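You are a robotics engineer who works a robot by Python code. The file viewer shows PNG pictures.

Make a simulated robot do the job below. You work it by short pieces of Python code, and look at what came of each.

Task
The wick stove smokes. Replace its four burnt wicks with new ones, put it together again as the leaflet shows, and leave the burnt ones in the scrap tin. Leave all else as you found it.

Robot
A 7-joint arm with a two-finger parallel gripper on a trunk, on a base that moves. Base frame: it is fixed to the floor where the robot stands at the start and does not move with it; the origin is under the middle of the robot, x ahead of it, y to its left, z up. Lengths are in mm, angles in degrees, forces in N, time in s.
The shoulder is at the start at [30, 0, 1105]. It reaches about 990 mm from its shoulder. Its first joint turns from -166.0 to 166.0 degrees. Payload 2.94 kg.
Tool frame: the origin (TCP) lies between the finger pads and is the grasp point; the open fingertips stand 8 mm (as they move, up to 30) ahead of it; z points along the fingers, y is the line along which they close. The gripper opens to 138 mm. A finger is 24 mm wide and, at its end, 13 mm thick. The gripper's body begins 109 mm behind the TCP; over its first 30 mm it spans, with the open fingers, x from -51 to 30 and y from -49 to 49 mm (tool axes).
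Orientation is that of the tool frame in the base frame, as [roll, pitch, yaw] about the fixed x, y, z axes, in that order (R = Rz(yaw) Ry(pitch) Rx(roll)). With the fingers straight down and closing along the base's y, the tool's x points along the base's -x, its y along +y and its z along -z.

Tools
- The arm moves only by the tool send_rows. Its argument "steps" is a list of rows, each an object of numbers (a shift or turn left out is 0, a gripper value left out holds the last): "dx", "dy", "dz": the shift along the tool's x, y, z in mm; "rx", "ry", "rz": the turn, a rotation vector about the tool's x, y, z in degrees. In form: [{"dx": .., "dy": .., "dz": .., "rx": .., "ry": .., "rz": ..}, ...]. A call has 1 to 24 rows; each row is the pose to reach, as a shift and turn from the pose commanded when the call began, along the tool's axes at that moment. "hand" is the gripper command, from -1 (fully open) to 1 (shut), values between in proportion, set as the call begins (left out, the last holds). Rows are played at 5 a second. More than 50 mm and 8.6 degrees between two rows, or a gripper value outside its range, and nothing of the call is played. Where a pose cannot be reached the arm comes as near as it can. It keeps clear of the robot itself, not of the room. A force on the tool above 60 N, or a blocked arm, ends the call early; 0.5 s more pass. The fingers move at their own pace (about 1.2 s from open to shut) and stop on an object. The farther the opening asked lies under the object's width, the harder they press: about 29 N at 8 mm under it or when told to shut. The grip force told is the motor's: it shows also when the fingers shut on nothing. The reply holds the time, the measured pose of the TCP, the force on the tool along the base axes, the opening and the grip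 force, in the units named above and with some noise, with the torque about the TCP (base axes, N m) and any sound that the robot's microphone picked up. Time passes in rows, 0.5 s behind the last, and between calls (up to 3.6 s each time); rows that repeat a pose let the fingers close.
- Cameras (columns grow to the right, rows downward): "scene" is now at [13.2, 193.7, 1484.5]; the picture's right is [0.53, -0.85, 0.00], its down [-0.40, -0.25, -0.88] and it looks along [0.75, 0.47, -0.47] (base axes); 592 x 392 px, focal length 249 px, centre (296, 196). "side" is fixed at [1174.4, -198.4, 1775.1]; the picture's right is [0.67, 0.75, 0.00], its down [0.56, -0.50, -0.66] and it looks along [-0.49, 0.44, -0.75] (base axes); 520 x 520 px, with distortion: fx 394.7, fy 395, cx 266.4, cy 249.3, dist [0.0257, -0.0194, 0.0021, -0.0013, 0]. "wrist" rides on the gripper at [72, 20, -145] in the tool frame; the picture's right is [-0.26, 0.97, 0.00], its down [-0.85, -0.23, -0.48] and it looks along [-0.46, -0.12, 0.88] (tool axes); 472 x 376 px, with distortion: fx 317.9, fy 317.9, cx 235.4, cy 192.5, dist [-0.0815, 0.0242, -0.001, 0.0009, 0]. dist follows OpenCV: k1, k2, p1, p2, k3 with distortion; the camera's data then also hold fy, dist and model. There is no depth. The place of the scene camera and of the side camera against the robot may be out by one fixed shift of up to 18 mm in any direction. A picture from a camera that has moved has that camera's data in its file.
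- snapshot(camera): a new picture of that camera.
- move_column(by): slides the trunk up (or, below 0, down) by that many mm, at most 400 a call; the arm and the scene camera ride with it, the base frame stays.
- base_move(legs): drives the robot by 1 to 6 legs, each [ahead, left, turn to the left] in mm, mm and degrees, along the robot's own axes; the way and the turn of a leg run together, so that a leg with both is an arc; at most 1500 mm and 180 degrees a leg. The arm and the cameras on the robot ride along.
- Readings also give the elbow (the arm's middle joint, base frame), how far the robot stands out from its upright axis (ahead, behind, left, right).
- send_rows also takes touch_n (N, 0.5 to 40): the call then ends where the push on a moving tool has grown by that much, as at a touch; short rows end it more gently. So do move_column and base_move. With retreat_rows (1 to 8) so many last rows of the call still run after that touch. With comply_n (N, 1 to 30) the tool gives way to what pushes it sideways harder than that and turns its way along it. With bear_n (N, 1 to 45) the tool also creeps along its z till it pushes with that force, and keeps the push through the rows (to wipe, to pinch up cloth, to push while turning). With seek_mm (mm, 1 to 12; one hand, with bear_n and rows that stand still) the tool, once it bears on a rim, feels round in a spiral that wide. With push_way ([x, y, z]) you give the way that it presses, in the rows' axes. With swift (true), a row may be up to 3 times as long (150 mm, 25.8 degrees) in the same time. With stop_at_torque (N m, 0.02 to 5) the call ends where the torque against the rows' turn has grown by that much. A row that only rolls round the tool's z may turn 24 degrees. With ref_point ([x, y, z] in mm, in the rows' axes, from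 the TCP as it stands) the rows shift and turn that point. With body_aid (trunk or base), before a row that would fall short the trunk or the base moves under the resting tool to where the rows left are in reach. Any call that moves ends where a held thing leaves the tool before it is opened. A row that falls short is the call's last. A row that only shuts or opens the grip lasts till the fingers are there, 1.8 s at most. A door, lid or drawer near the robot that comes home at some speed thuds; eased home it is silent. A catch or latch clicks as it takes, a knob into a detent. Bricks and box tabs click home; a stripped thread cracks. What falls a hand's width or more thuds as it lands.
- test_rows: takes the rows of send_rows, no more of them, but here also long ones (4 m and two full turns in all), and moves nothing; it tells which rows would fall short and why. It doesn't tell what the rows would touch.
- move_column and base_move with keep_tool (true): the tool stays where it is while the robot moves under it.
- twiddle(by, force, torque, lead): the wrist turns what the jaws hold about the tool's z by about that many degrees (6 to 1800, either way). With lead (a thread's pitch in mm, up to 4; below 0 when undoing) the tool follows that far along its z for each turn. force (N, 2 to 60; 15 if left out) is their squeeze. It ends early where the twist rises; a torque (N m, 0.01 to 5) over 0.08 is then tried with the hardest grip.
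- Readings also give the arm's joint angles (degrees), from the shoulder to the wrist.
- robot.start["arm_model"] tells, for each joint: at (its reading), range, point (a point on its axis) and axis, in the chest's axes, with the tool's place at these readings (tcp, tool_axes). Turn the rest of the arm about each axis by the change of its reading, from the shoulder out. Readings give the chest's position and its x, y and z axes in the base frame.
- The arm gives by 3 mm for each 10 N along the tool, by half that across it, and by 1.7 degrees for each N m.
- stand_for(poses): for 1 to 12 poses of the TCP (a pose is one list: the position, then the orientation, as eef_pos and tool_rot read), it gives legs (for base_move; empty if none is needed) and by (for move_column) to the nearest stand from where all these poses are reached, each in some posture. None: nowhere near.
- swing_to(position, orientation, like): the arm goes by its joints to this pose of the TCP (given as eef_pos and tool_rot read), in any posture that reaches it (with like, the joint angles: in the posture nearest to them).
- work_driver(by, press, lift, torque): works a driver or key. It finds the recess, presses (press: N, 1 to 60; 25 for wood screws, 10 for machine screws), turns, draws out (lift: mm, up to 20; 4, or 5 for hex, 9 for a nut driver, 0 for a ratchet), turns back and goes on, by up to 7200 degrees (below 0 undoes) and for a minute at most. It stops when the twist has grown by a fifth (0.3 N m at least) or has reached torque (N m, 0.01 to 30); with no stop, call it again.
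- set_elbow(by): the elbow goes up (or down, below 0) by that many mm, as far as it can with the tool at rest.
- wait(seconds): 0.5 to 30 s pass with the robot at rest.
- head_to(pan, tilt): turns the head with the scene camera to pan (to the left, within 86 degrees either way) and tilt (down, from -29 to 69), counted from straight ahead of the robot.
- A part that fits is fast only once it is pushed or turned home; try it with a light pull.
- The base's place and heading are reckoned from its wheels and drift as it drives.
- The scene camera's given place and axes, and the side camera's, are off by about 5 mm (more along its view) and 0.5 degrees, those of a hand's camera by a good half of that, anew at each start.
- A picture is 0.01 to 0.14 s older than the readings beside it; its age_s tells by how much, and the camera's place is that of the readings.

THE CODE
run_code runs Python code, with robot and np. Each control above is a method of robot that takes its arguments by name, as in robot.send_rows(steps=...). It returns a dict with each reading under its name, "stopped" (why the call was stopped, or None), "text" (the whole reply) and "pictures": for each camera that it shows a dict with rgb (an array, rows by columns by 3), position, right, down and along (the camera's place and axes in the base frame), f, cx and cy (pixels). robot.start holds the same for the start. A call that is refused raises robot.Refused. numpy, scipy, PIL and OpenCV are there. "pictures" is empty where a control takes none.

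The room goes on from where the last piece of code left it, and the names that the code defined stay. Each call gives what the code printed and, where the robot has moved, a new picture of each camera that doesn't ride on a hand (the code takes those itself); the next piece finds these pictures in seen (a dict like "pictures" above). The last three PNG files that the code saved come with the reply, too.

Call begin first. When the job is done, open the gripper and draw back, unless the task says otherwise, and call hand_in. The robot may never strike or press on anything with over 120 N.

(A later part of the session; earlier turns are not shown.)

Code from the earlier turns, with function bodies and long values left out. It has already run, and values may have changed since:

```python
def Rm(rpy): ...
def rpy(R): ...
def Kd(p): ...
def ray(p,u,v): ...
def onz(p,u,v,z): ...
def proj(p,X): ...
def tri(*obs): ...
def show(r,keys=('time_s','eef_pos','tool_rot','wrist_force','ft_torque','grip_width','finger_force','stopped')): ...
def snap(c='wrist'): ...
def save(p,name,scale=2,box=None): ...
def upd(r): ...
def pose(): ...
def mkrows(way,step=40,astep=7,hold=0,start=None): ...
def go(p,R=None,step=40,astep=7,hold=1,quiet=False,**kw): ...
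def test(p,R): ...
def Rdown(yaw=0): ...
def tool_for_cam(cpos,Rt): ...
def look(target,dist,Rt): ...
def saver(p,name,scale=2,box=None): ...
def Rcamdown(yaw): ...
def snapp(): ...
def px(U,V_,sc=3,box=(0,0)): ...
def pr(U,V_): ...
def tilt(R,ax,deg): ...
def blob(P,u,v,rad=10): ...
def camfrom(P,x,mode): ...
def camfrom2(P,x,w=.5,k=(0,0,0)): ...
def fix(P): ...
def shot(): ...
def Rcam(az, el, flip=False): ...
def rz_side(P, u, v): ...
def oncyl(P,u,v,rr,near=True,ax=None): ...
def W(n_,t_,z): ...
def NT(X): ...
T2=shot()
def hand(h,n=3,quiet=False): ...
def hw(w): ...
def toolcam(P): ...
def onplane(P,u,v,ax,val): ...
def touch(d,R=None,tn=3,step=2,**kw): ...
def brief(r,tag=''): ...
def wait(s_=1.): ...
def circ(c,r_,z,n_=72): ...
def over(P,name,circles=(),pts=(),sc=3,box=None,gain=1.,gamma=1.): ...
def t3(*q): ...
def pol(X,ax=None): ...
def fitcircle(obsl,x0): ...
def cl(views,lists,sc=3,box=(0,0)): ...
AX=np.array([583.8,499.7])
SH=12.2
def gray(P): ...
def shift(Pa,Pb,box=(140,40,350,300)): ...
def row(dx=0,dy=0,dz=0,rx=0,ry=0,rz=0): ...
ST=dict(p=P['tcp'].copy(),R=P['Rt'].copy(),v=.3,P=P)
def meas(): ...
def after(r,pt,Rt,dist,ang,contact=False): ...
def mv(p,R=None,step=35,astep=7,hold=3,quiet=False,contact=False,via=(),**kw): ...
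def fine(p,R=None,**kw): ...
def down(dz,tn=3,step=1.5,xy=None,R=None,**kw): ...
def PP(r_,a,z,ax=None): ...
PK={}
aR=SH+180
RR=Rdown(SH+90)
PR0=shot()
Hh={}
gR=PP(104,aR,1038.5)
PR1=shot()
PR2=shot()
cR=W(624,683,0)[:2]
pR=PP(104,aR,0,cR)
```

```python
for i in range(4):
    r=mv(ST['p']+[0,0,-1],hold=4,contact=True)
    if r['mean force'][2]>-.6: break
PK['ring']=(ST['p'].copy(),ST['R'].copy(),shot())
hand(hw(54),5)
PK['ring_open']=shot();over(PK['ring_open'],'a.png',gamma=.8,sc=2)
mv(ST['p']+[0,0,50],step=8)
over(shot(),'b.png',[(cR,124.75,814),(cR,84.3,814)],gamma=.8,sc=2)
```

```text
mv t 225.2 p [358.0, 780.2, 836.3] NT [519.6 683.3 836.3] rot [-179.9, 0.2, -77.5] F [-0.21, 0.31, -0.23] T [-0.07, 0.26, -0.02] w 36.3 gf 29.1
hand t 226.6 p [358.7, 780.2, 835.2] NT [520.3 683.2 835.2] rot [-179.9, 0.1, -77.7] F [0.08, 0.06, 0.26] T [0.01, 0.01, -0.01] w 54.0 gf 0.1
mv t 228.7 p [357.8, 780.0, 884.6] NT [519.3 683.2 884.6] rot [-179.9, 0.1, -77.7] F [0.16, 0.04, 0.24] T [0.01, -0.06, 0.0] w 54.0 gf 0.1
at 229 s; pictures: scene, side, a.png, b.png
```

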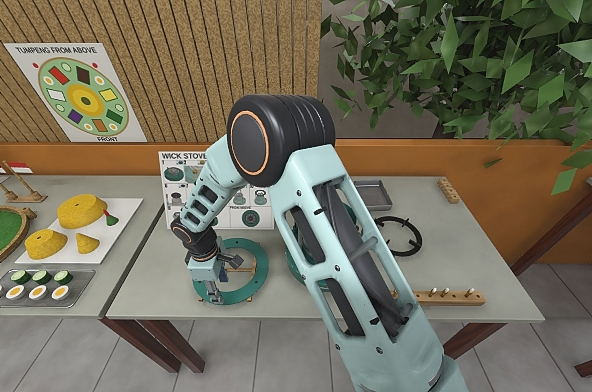

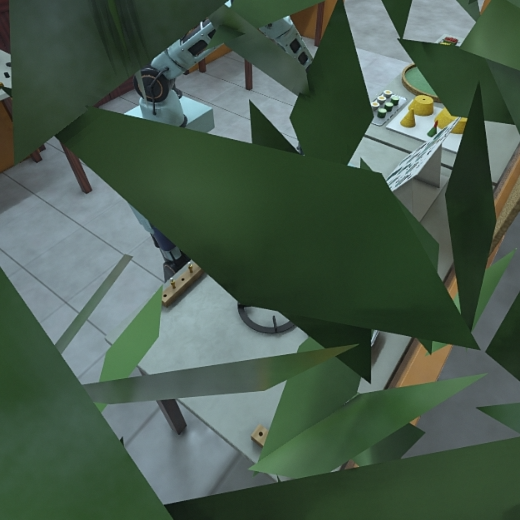

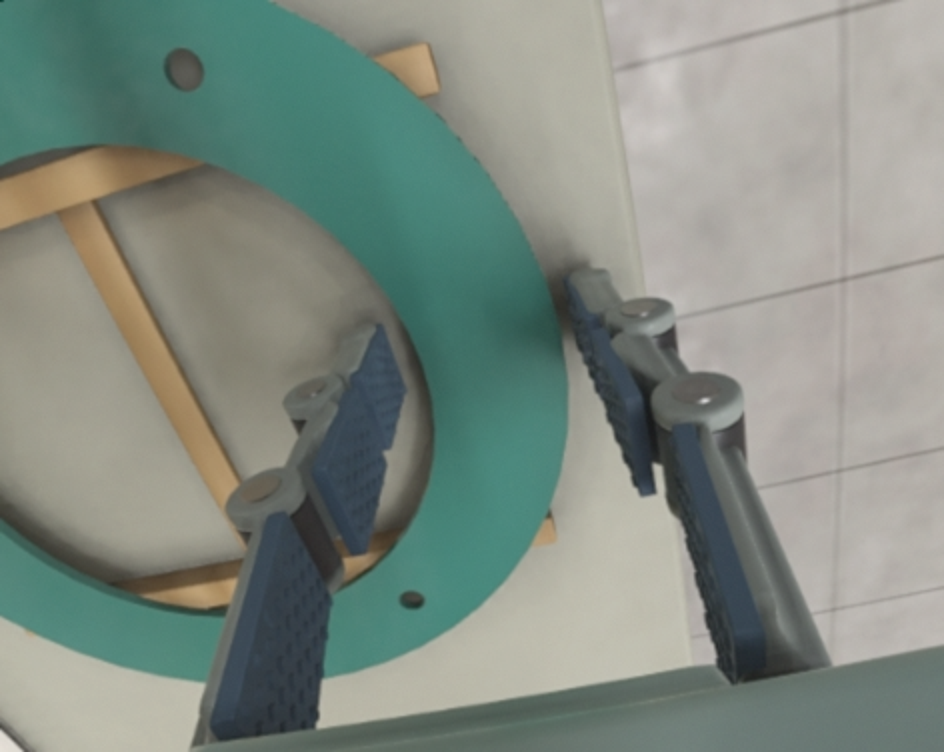

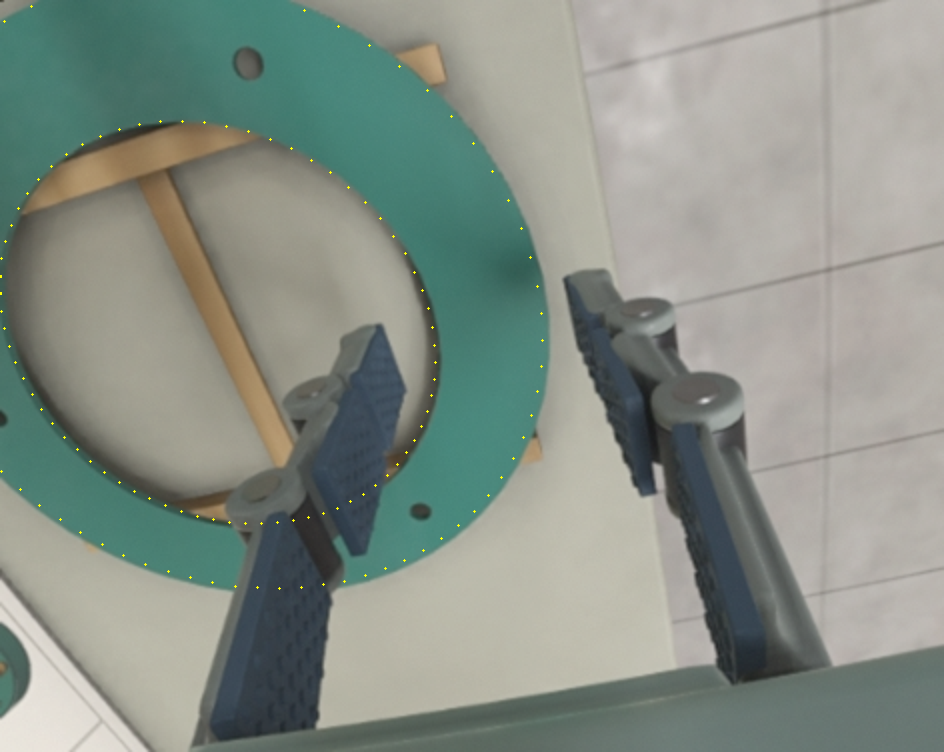

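```python
mv(ST['p']*[1,1,0]+[0,0,1110],quiet=True)
hand(hw(100),3,quiet=True)
SC=np.array([583.8,499.7,1000.]);V3=[]
for i,yw in enumerate([SH+90,27.6]):
    R=Rdown(yw);r=mv(look(SC,270,R),R);V3.append(shot())
    over(V3[-1],'abc'[i]+'.png',[(AX,80,1004),(AX,60.8,995)],gamma=.6,sc=4,box=(90,20,400,300))
```

```text
mv t 235.1 p [583.9, 444.9, 1091.4] NT [ 666.9  306.8 1091.4] rot [-180.0, 0.1, -77.7] F [0.01, -0.39, 0.19] T [0.01, 0.01, 0.01] w 99.9 gf 0.1
mv t 238.0 p [527.9, 488.1, 1092.2] NT [ 621.7  361.2 1092.2] rot [-179.8, 0.1, -152.3] F [-0.4, -0.26, -0.02] T [0.02, 0.03, -0.05] w 99.9 gf 0.1
at 238 s; pictures: scene, side, a.png, b.png
```

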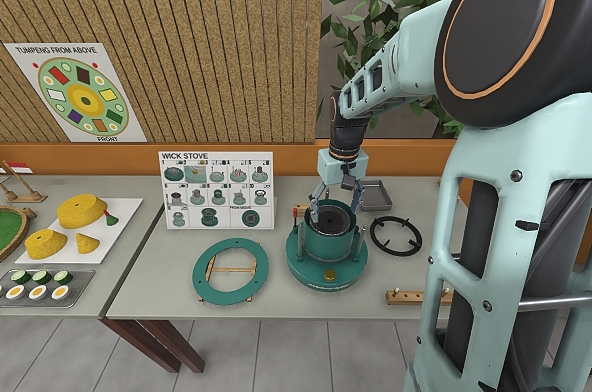

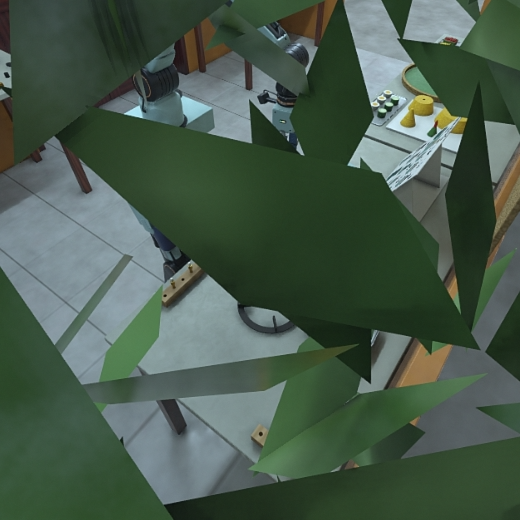

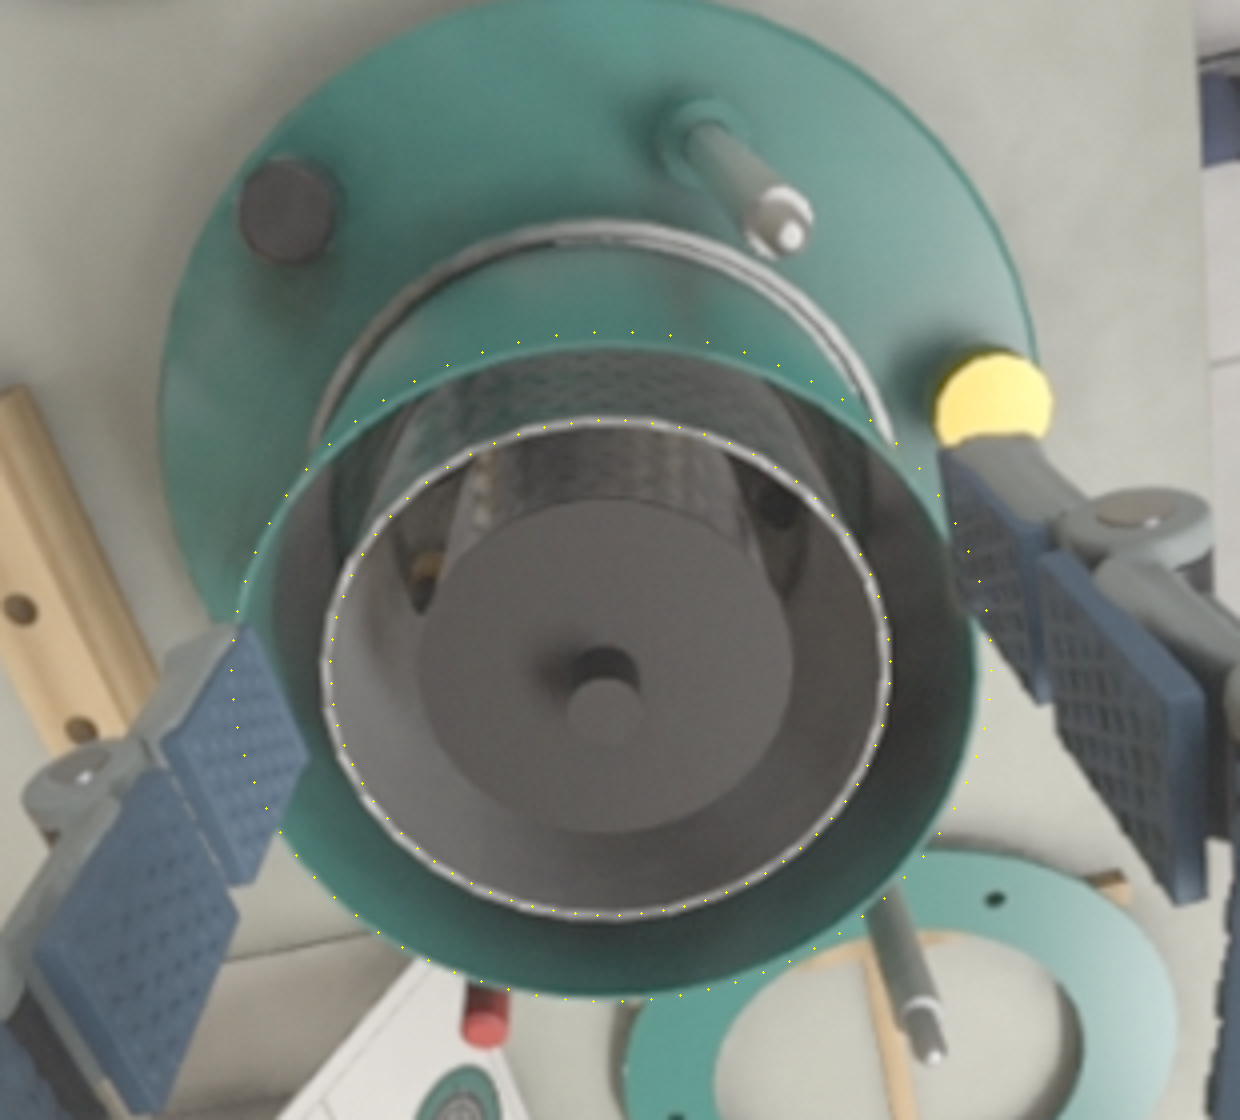

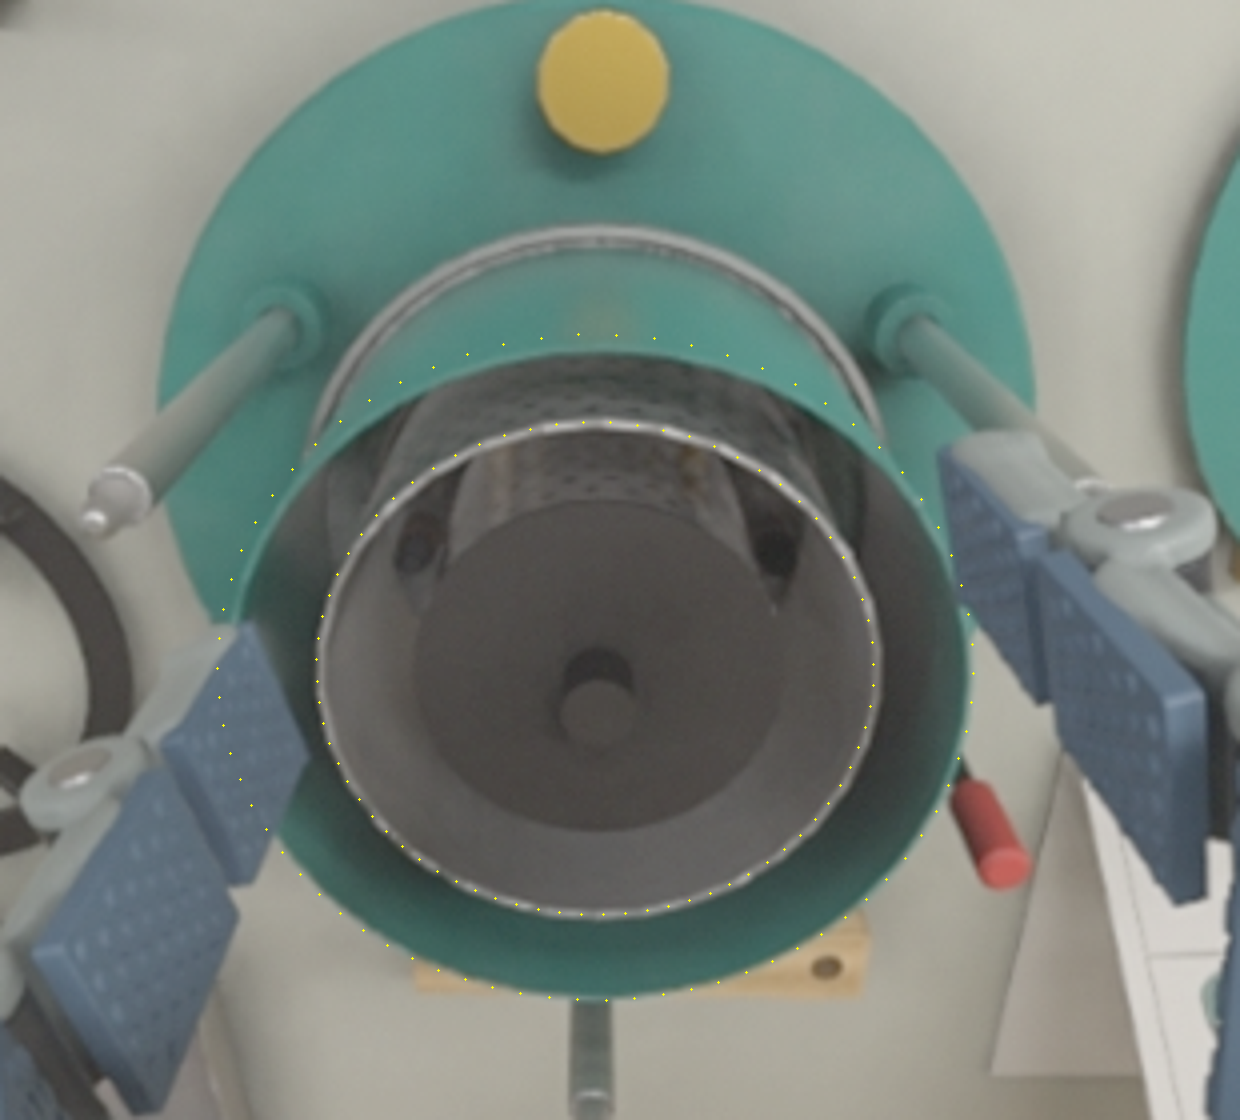

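```python
b=(90,20)
shp=cl(V3,[[(608,343),(420,392),(310,470),(790,385),(880,455),(978,660),(608,995),(420,947),(800,942),(930,840)],[(600,348),(420,393),(305,480),(790,393),(900,480),(970,660),(600,995),(400,940),(800,938),(285,838)]],4,b)
print('shield',fitcircle(shp,[584,499,78,1004]))
print('sleeve',fitcircle(cl(V3,[[(608,421),(325,665),(888,660),(608,915)],[(600,423),(319,665),(880,660),(600,915)]],4,b),[584,499,60,995]))
for k,q in dict(A=[(792,235),(95,521)],rod=[(484,1031),(1003,868)],knob=[(604,710),(597,713)]).items():
    X,e=tri(*cl(V3,[[q[0]],[q[1]]],4,b));print(k,X,pol(X),e)
aS=SH+180;RS=Rdown(SH+90)
hand(hw(14),6)
fine(PP(77,aS,1050),RS)
over(shot(),'a.png',[(AX,77,1004),(AX,60.8,995)],gamma=.6,sc=5,box=(100,70,330,280))
```

```text
shield (array([ 584.63,  500.88,   78.47, 1001.92]), np.float64(0.7079164024207523))
sleeve (array([584.77, 500.86,  61.52, 992.77]), np.float64(0.26206389910552114))
A [ 551.76  400.49 1028.21] [ 104.26 -107.9  1028.21] [0.3 0.3]
rod [623.19 618.42 971.18] [125.09  71.64 971.18] [0.44 0.44]
knob [ 585.21  500.58 1000.54] [   1.66   31.92 1000.54] [0.01 0.01]
hand t 240.2 p [528.0, 488.0, 1092.1] NT [ 621.7  361.1 1092.1] rot [-179.8, 0.1, -152.3] F [-0.01, -0.14, 0.03] T [-0.03, -0.02, 0.0] w 13.4 gf 0.0
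fine t 244.0 p [508.1, 483.1, 1050.1] NT [ 601.2  360.6 1050.1] rot [179.9, 0.0, -77.9] F [-0.03, 0.14, 0.05] T [0.0, -0.02, 0.04] w 13.4 gf 0.0
     est [ 508.69  483.21 1050.04] blend [ 508.9   482.92 1050.1 ]
at 244 s; pictures: scene, side, a.png
```

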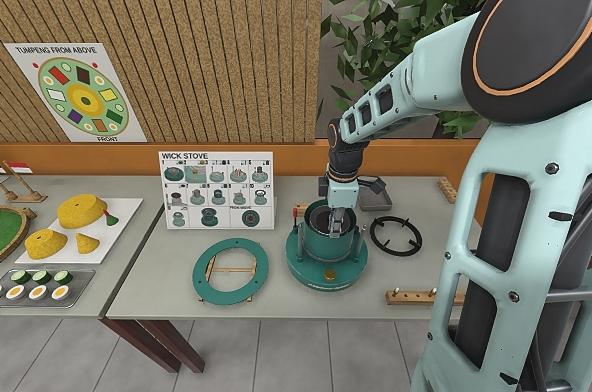

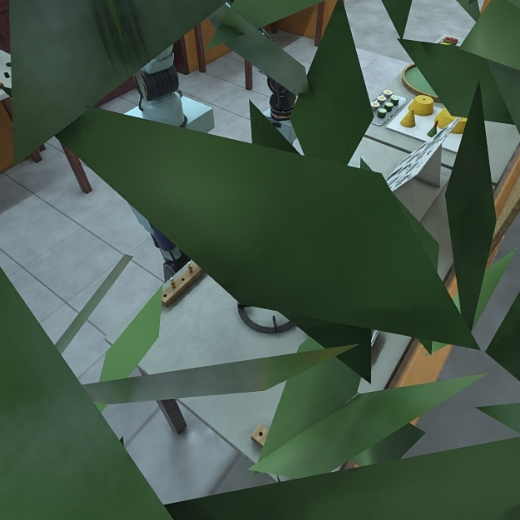

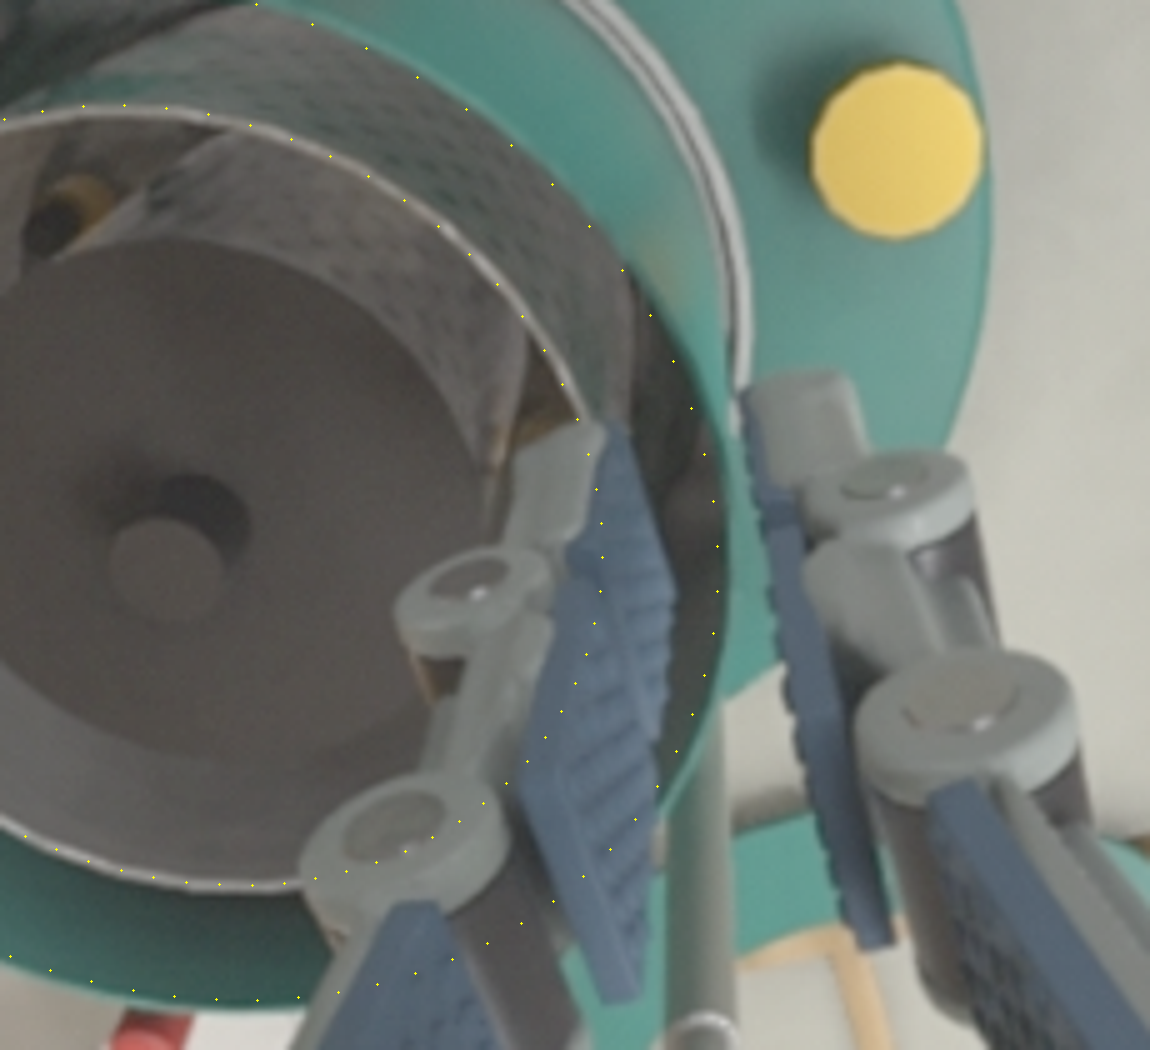

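```python
gS=PP(79,aS,1009)
fine(gS+[0,0,28],RS)
r=down(11,tn=2.5,xy=gS[:2],step=1)
hand(hw(6),4)
over(shot(),'a.png',[(AX,78.5,1003),(AX,61,994)],gamma=.6,sc=5,box=(100,70,330,280))
r=down(ST['p'][2]-1009,tn=2.5,xy=gS[:2],step=1)
over(shot(),'b.png',[(AX,78.5,1003),(AX,61,994)],gamma=.6,sc=5,box=(100,70,330,280))
```

```text
fine t 245.8 p [505.4, 483.9, 1037.6] NT [ 598.8  362.  1037.6] rot [179.9, 0.0, -77.9] F [0.0, -0.39, -0.38] T [0.03, 0.02, 0.01] w 13.4 gf 0.0
     est [ 506.64  483.03 1037.06] blend [ 506.77  483.11 1037.23]
mv t 249.0 p [507.5, 483.4, 1026.9] NT [ 600.7  361.1 1026.9] rot [179.9, 0.0, -77.9] F [-0.1, -0.2, -0.13] T [0.02, -0.03, 0.0] w 13.4 gf 0.1
hand t 250.2 p [507.5, 483.4, 1026.9] NT [ 600.7  361.1 1026.9] rot [179.9, -0.2, -77.6] F [-0.14, 0.04, -0.07] T [-0.02, 0.01, 0.0] w 5.1 gf 0.0
mv t 254.6 p [505.8, 483.8, 1008.7] NT [ 599.2  361.8 1008.7] rot [179.9, -0.2, -77.6] F [-0.13, -0.32, -0.18] T [0.0, -0.02, -0.01] w 5.0 gf 0.0
at 255 s; pictures: scene, side, a.png, b.png
```

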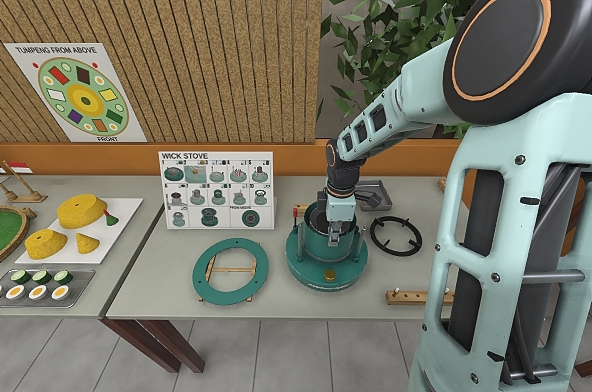

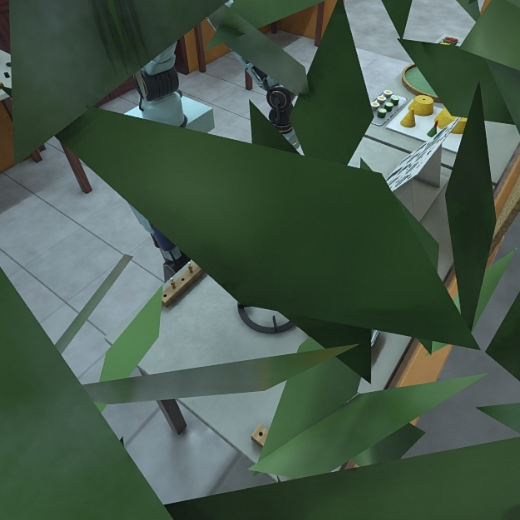

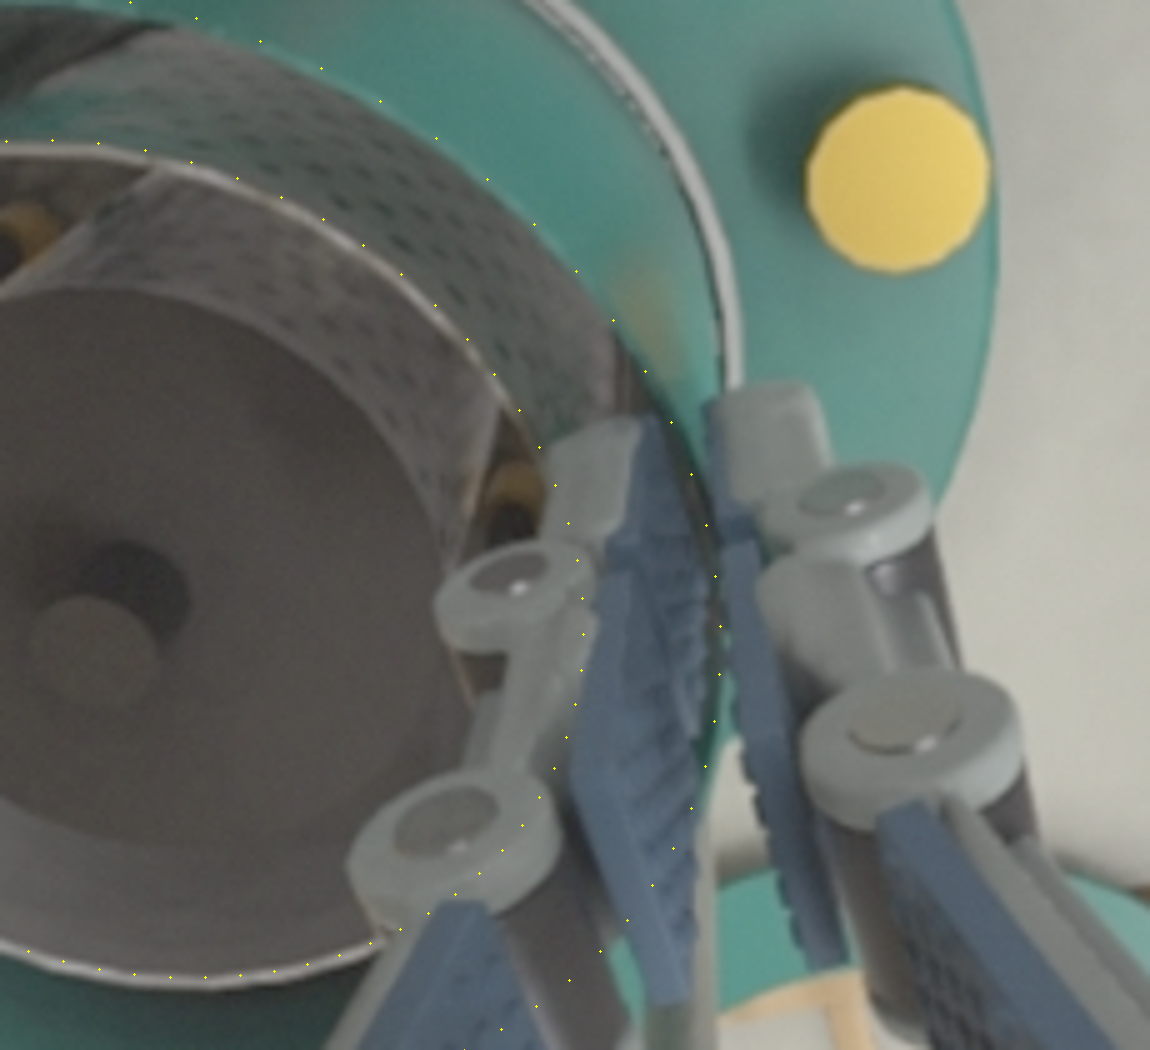

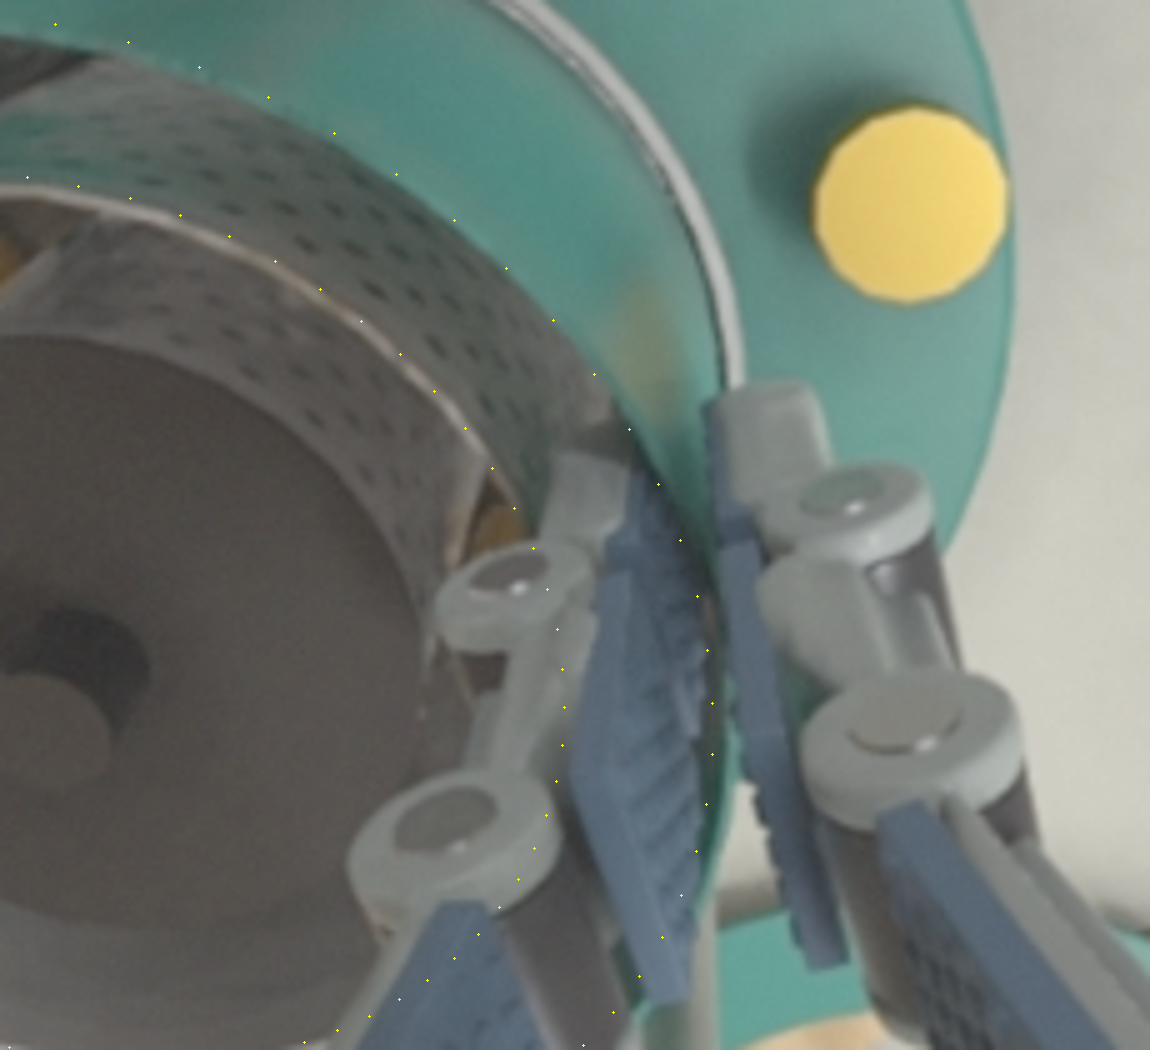

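```python
r=hand(1,5);G_S=(ST['p'].copy(),ST['R'].copy());PS1=shot();print(ST['p'])
over(PS1,'a.png',gamma=.6,sc=2.5)
r=mv(ST['p']+[0,0,20],step=2,hold=4,contact=True)
PS2=shot();over(PS2,'b.png',[(AX,78.5,1023),(AX,61,994)],gamma=.6,sc=2.5)
```

```text
hand t 256.0 p [505.9, 483.8, 1008.6] NT [ 599.3  361.8 1008.6] rot [179.9, -0.1, -77.8] F [0.17, -0.1, -0.01] T [-0.02, -0.02, -0.09] w 2.3 gf 26.4
[ 506.5   483.02 1008.87]
mv t 258.9 p [505.7, 483.7, 1028.9] NT [ 599.   361.7 1028.9] rot [179.8, 0.0, -77.7] F [0.09, 0.2, -2.32] T [-0.05, 0.2, 0.0] w 2.3 gf 26.4
at 259 s; pictures: scene, side, a.png, b.png
```

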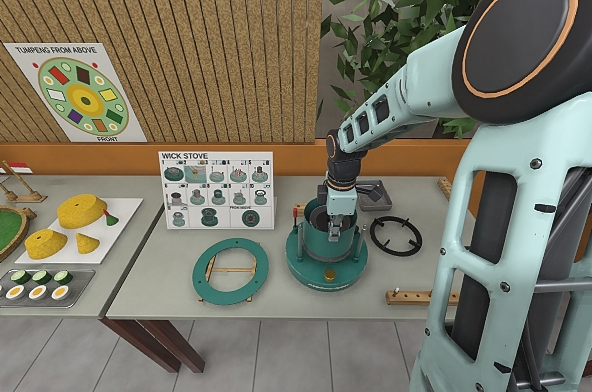

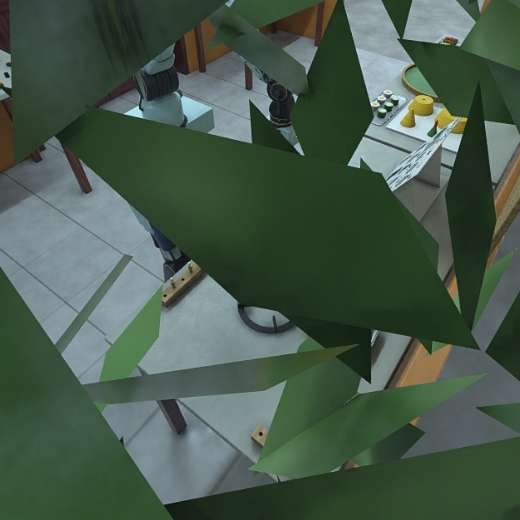

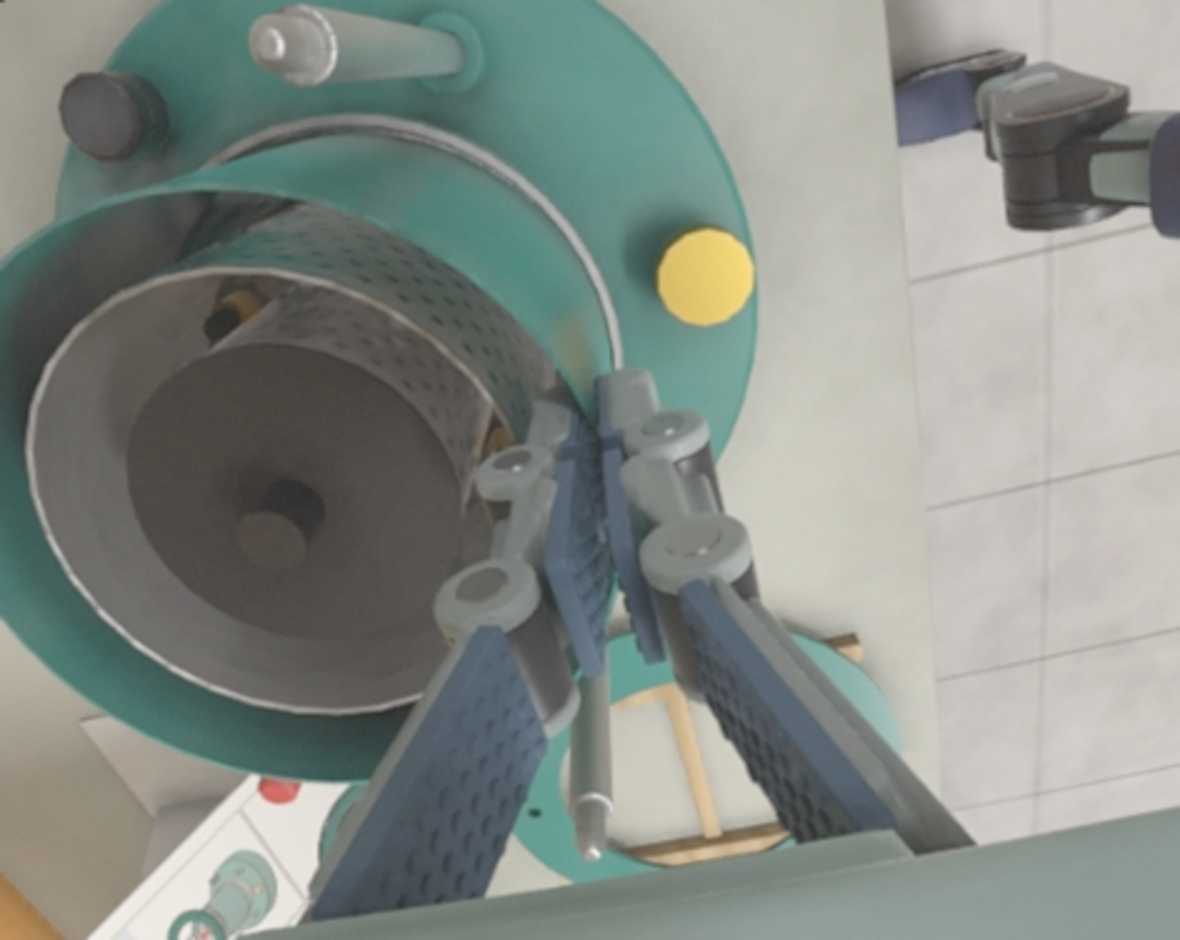

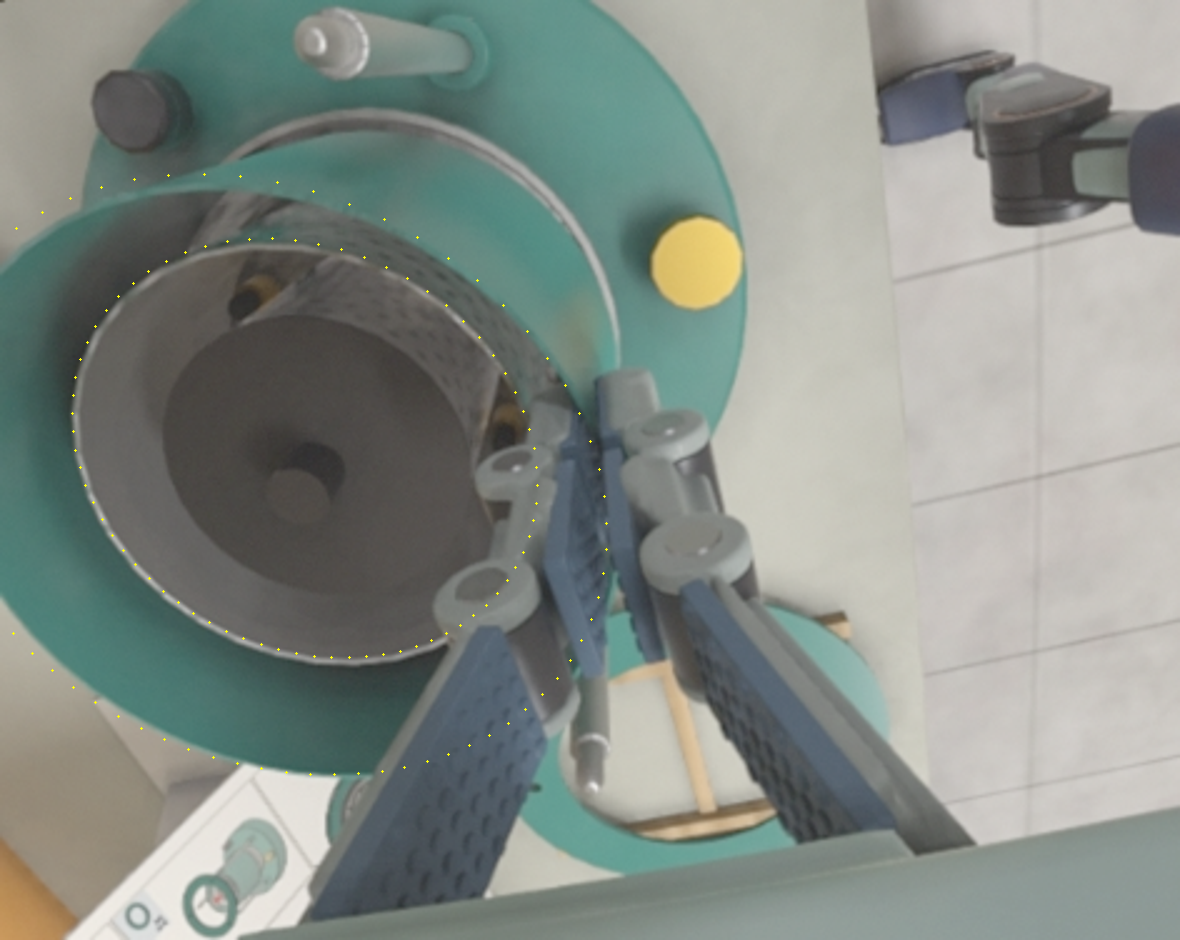

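```python
r=mv(gS*[1,1,0]+[0,0,1115],RS,step=5,touch_n=4)
PS3=shot();over(PS3,'a.png',gamma=.6,sc=2)
if not r['stopped']:
    r=mv(gS*[1,1,0]+[0,0,1175],RS,step=10)
    cS=W(600,905,0)[:2];aS2=aS+45;RS2=Rdown(SH+135);pS=PP(79,aS2,0,cS)
    test(pS+[0,0,1175],RS2);test(pS+[0,0,915],RS2)
```

```text
mv t 263.3 p [506.4, 484.5, 1116.3] NT [ 599.9  362.4 1116.3] rot [179.9, 0.0, -77.7] F [0.13, 0.21, -2.14] T [-0.03, 0.21, -0.01] w 2.3 gf 25.5
mv t 265.3 p [507.5, 482.8, 1175.0] NT [ 600.6  360.5 1175. ] rot [179.9, 0.0, -77.7] F [-0.06, 0.2, -2.61] T [-0.04, 0.2, 0.02] w 2.3 gf 26.4
every row is in reach
every row is in reach
at 265 s; pictures: scene, side, a.png
```

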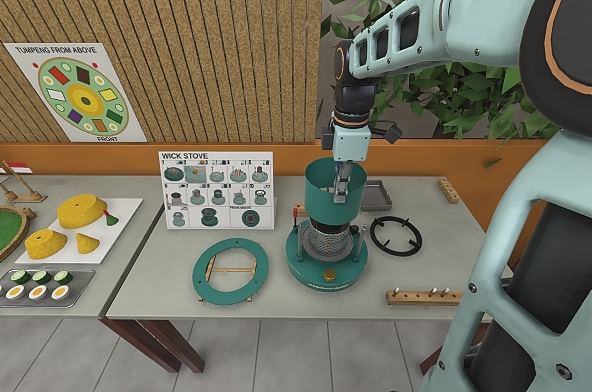

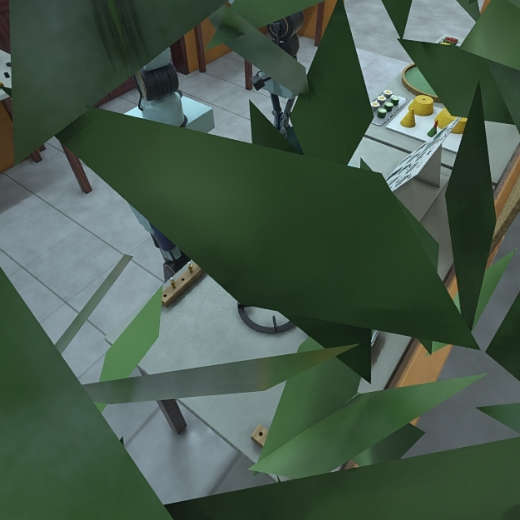

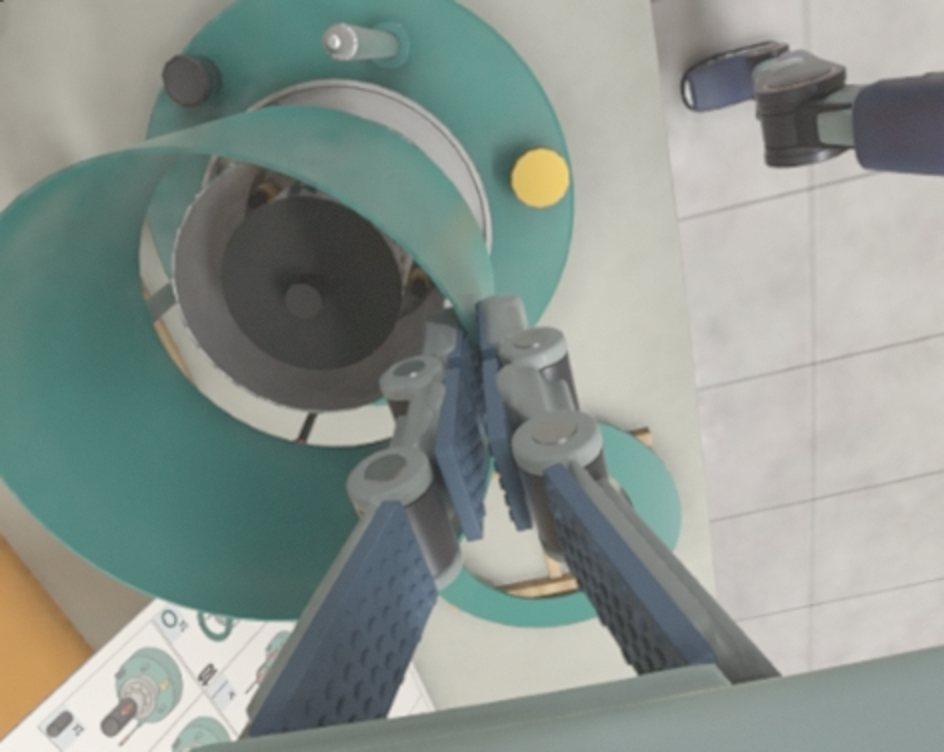

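```python
r=mv(W(560,700,1170),Rdown(SH+120),step=22)
r=mv(pS+[0,0,1050],RS2,step=22)
r=mv(pS+[0,0,940],RS2,step=18);print(r['joint angles'])
over(shot(),'a.png',gamma=.8,sc=2)
r=down(32,tn=2.5,xy=pS[:2])
wait(.8)
```

```text
mv t 269.2 p [392.8, 806.0, 1169.2] NT [ 559.2  700.9 1169.2] rot [-179.9, 0.2, -47.6] F [0.24, 0.16, -2.39] T [-0.14, 0.15, -0.03] w 2.3 gf 26.0
mv t 271.9 p [344.0, 947.1, 1050.7] NT [ 542.3  849.2 1050.7] rot [-179.8, -0.4, -32.8] F [-0.36, 0.12, -2.55] T [-0.16, 0.12, 0.02] w 2.3 gf 25.4
mv t 274.0 p [345.1, 945.6, 939.2] NT [543.1 847.5 939.2] rot [179.9, -0.3, -33.0] F [-0.02, 0.07, -3.08] T [-0.17, 0.11, 0.0] w 2.3 gf 26.0
[-38.7, 63.3, 31.7, 60.8, -31.8, 63.8, -65.1]
mv t 278.3 p [344.2, 946.3, 915.4] NT [542.3 848.4 915.4] rot [-179.8, -0.1, -32.7] F [0.5, 0.4, -1.9] T [0.04, 0.03, 0.02] w 2.3 gf 25.4
   > stopped in row 19: the force on the tool changed by as much as was asked; the commanded pose now lies on the row's line, as far along as the tool got
wait t 279.1 p [344.2, 946.3, 915.4] NT [542.3 848.4 915.4] rot [-179.8, -0.1, -32.8] F [0.09, 0.19, -1.39] T [-0.01, 0.03, -0.01] w 2.3 gf 25.7
at 279 s; pictures: scene, side, a.png
```

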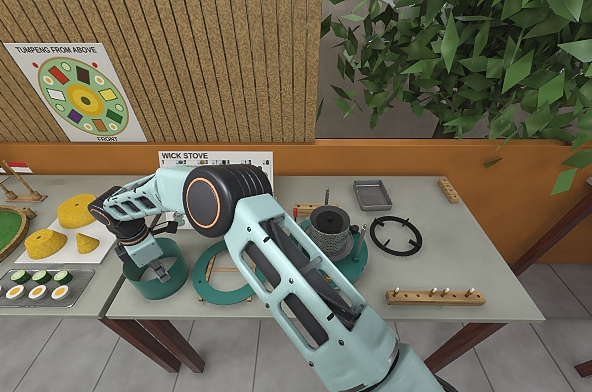

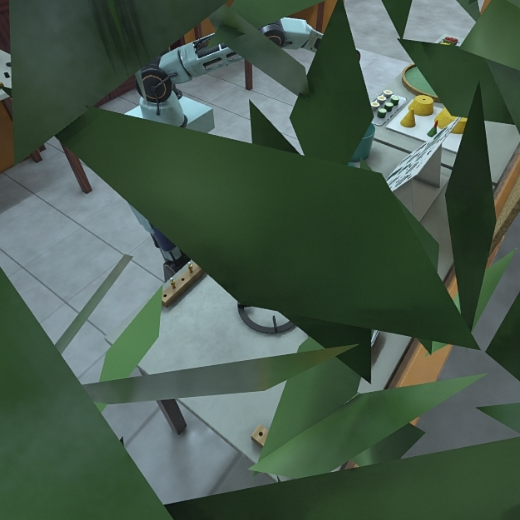

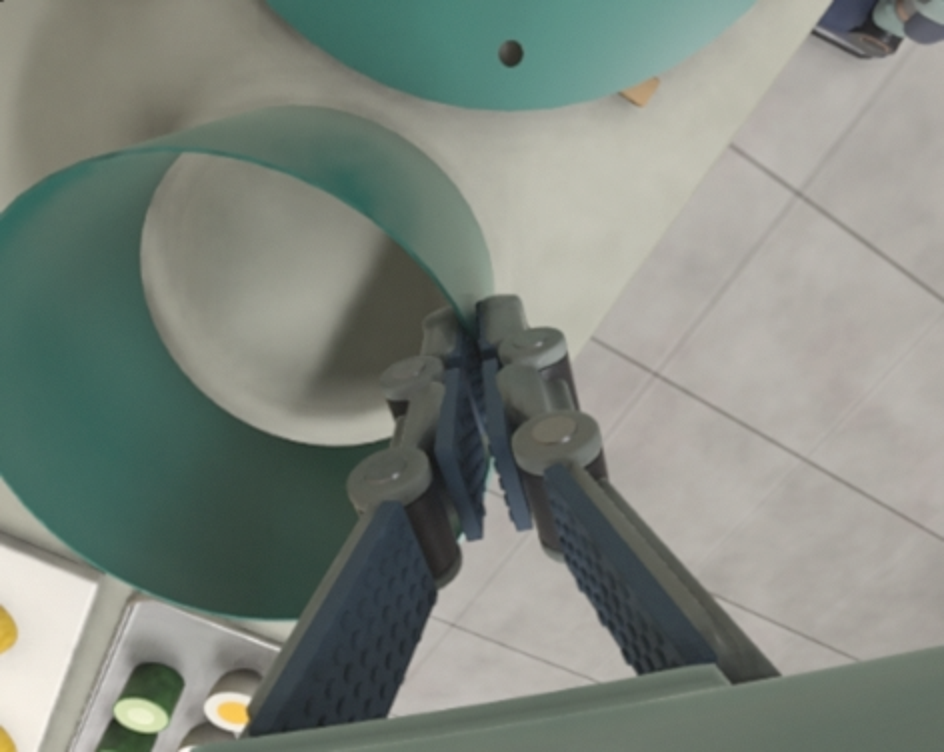

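```python
r=mv(ST['p']+[0,0,-1],hold=4,contact=True)
PK['shield']=(ST['p'].copy(),ST['R'].copy(),shot())
hand(hw(16),4)
PK['shield_open']=shot()
mv(ST['p']+[0,0,50],step=8)
over(shot(),'a.png',[(cS,78.5,909)],gamma=.8,sc=2)
mv(W(560,700,1130),Rdown(SH+110),via=[(ST['p']+[0,0,100],None)],quiet=True)
hand(-1,3,quiet=True)
SC=np.array([583.8,499.7,980.]);V4=[]
for i,yw in enumerate([SH+90,20]):
    R=Rdown(yw);r=mv(look(SC,290,R),R);V4.append(shot())
    over(V4[-1],'bc'[i]+'.png',[(AX,61,994),(AX,85,898),(AX,62,894)],gamma=.6,sc=4,box=(90,20,400,300))
```

```text
mv t 280.1 p [344.2, 946.1, 915.0] NT [542.3 848.2 915. ] rot [-179.8, 0.0, -32.8] F [-0.13, -0.63, -0.95] T [0.05, 0.06, 0.04] w 2.3 gf 25.2
hand t 281.3 p [345.4, 946.7, 913.1] NT [543.6 848.6 913.1] rot [179.9, 0.2, -32.9] F [-0.19, -0.23, 0.04] T [0.02, 0.01, 0.03] w 15.9 gf 0.0
mv t 283.4 p [344.3, 948.3, 962.6] NT [542.9 850.4 962.6] rot [179.9, 0.2, -32.9] F [0.08, -0.36, 0.04] T [0.0, 0.0, -0.01] w 15.9 gf 0.1
mv t 290.8 p [581.7, 434.3, 1091.3] NT [ 662.4  296.9 1091.3] rot [179.9, 0.2, -77.8] F [0.2, -0.2, 0.11] T [-0.04, 0.0, -0.01] w 138.0 gf 0.1
mv t 293.9 p [520.0, 494.7, 1088.4] NT [ 615.4  369.4 1088.4] rot [-179.7, 0.3, -160.0] F [0.13, 0.02, 0.02] T [0.01, -0.02, 0.01] w 138.0 gf 0.1
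at 294 s; pictures: scene, side, a.png, b.png, c.png
```

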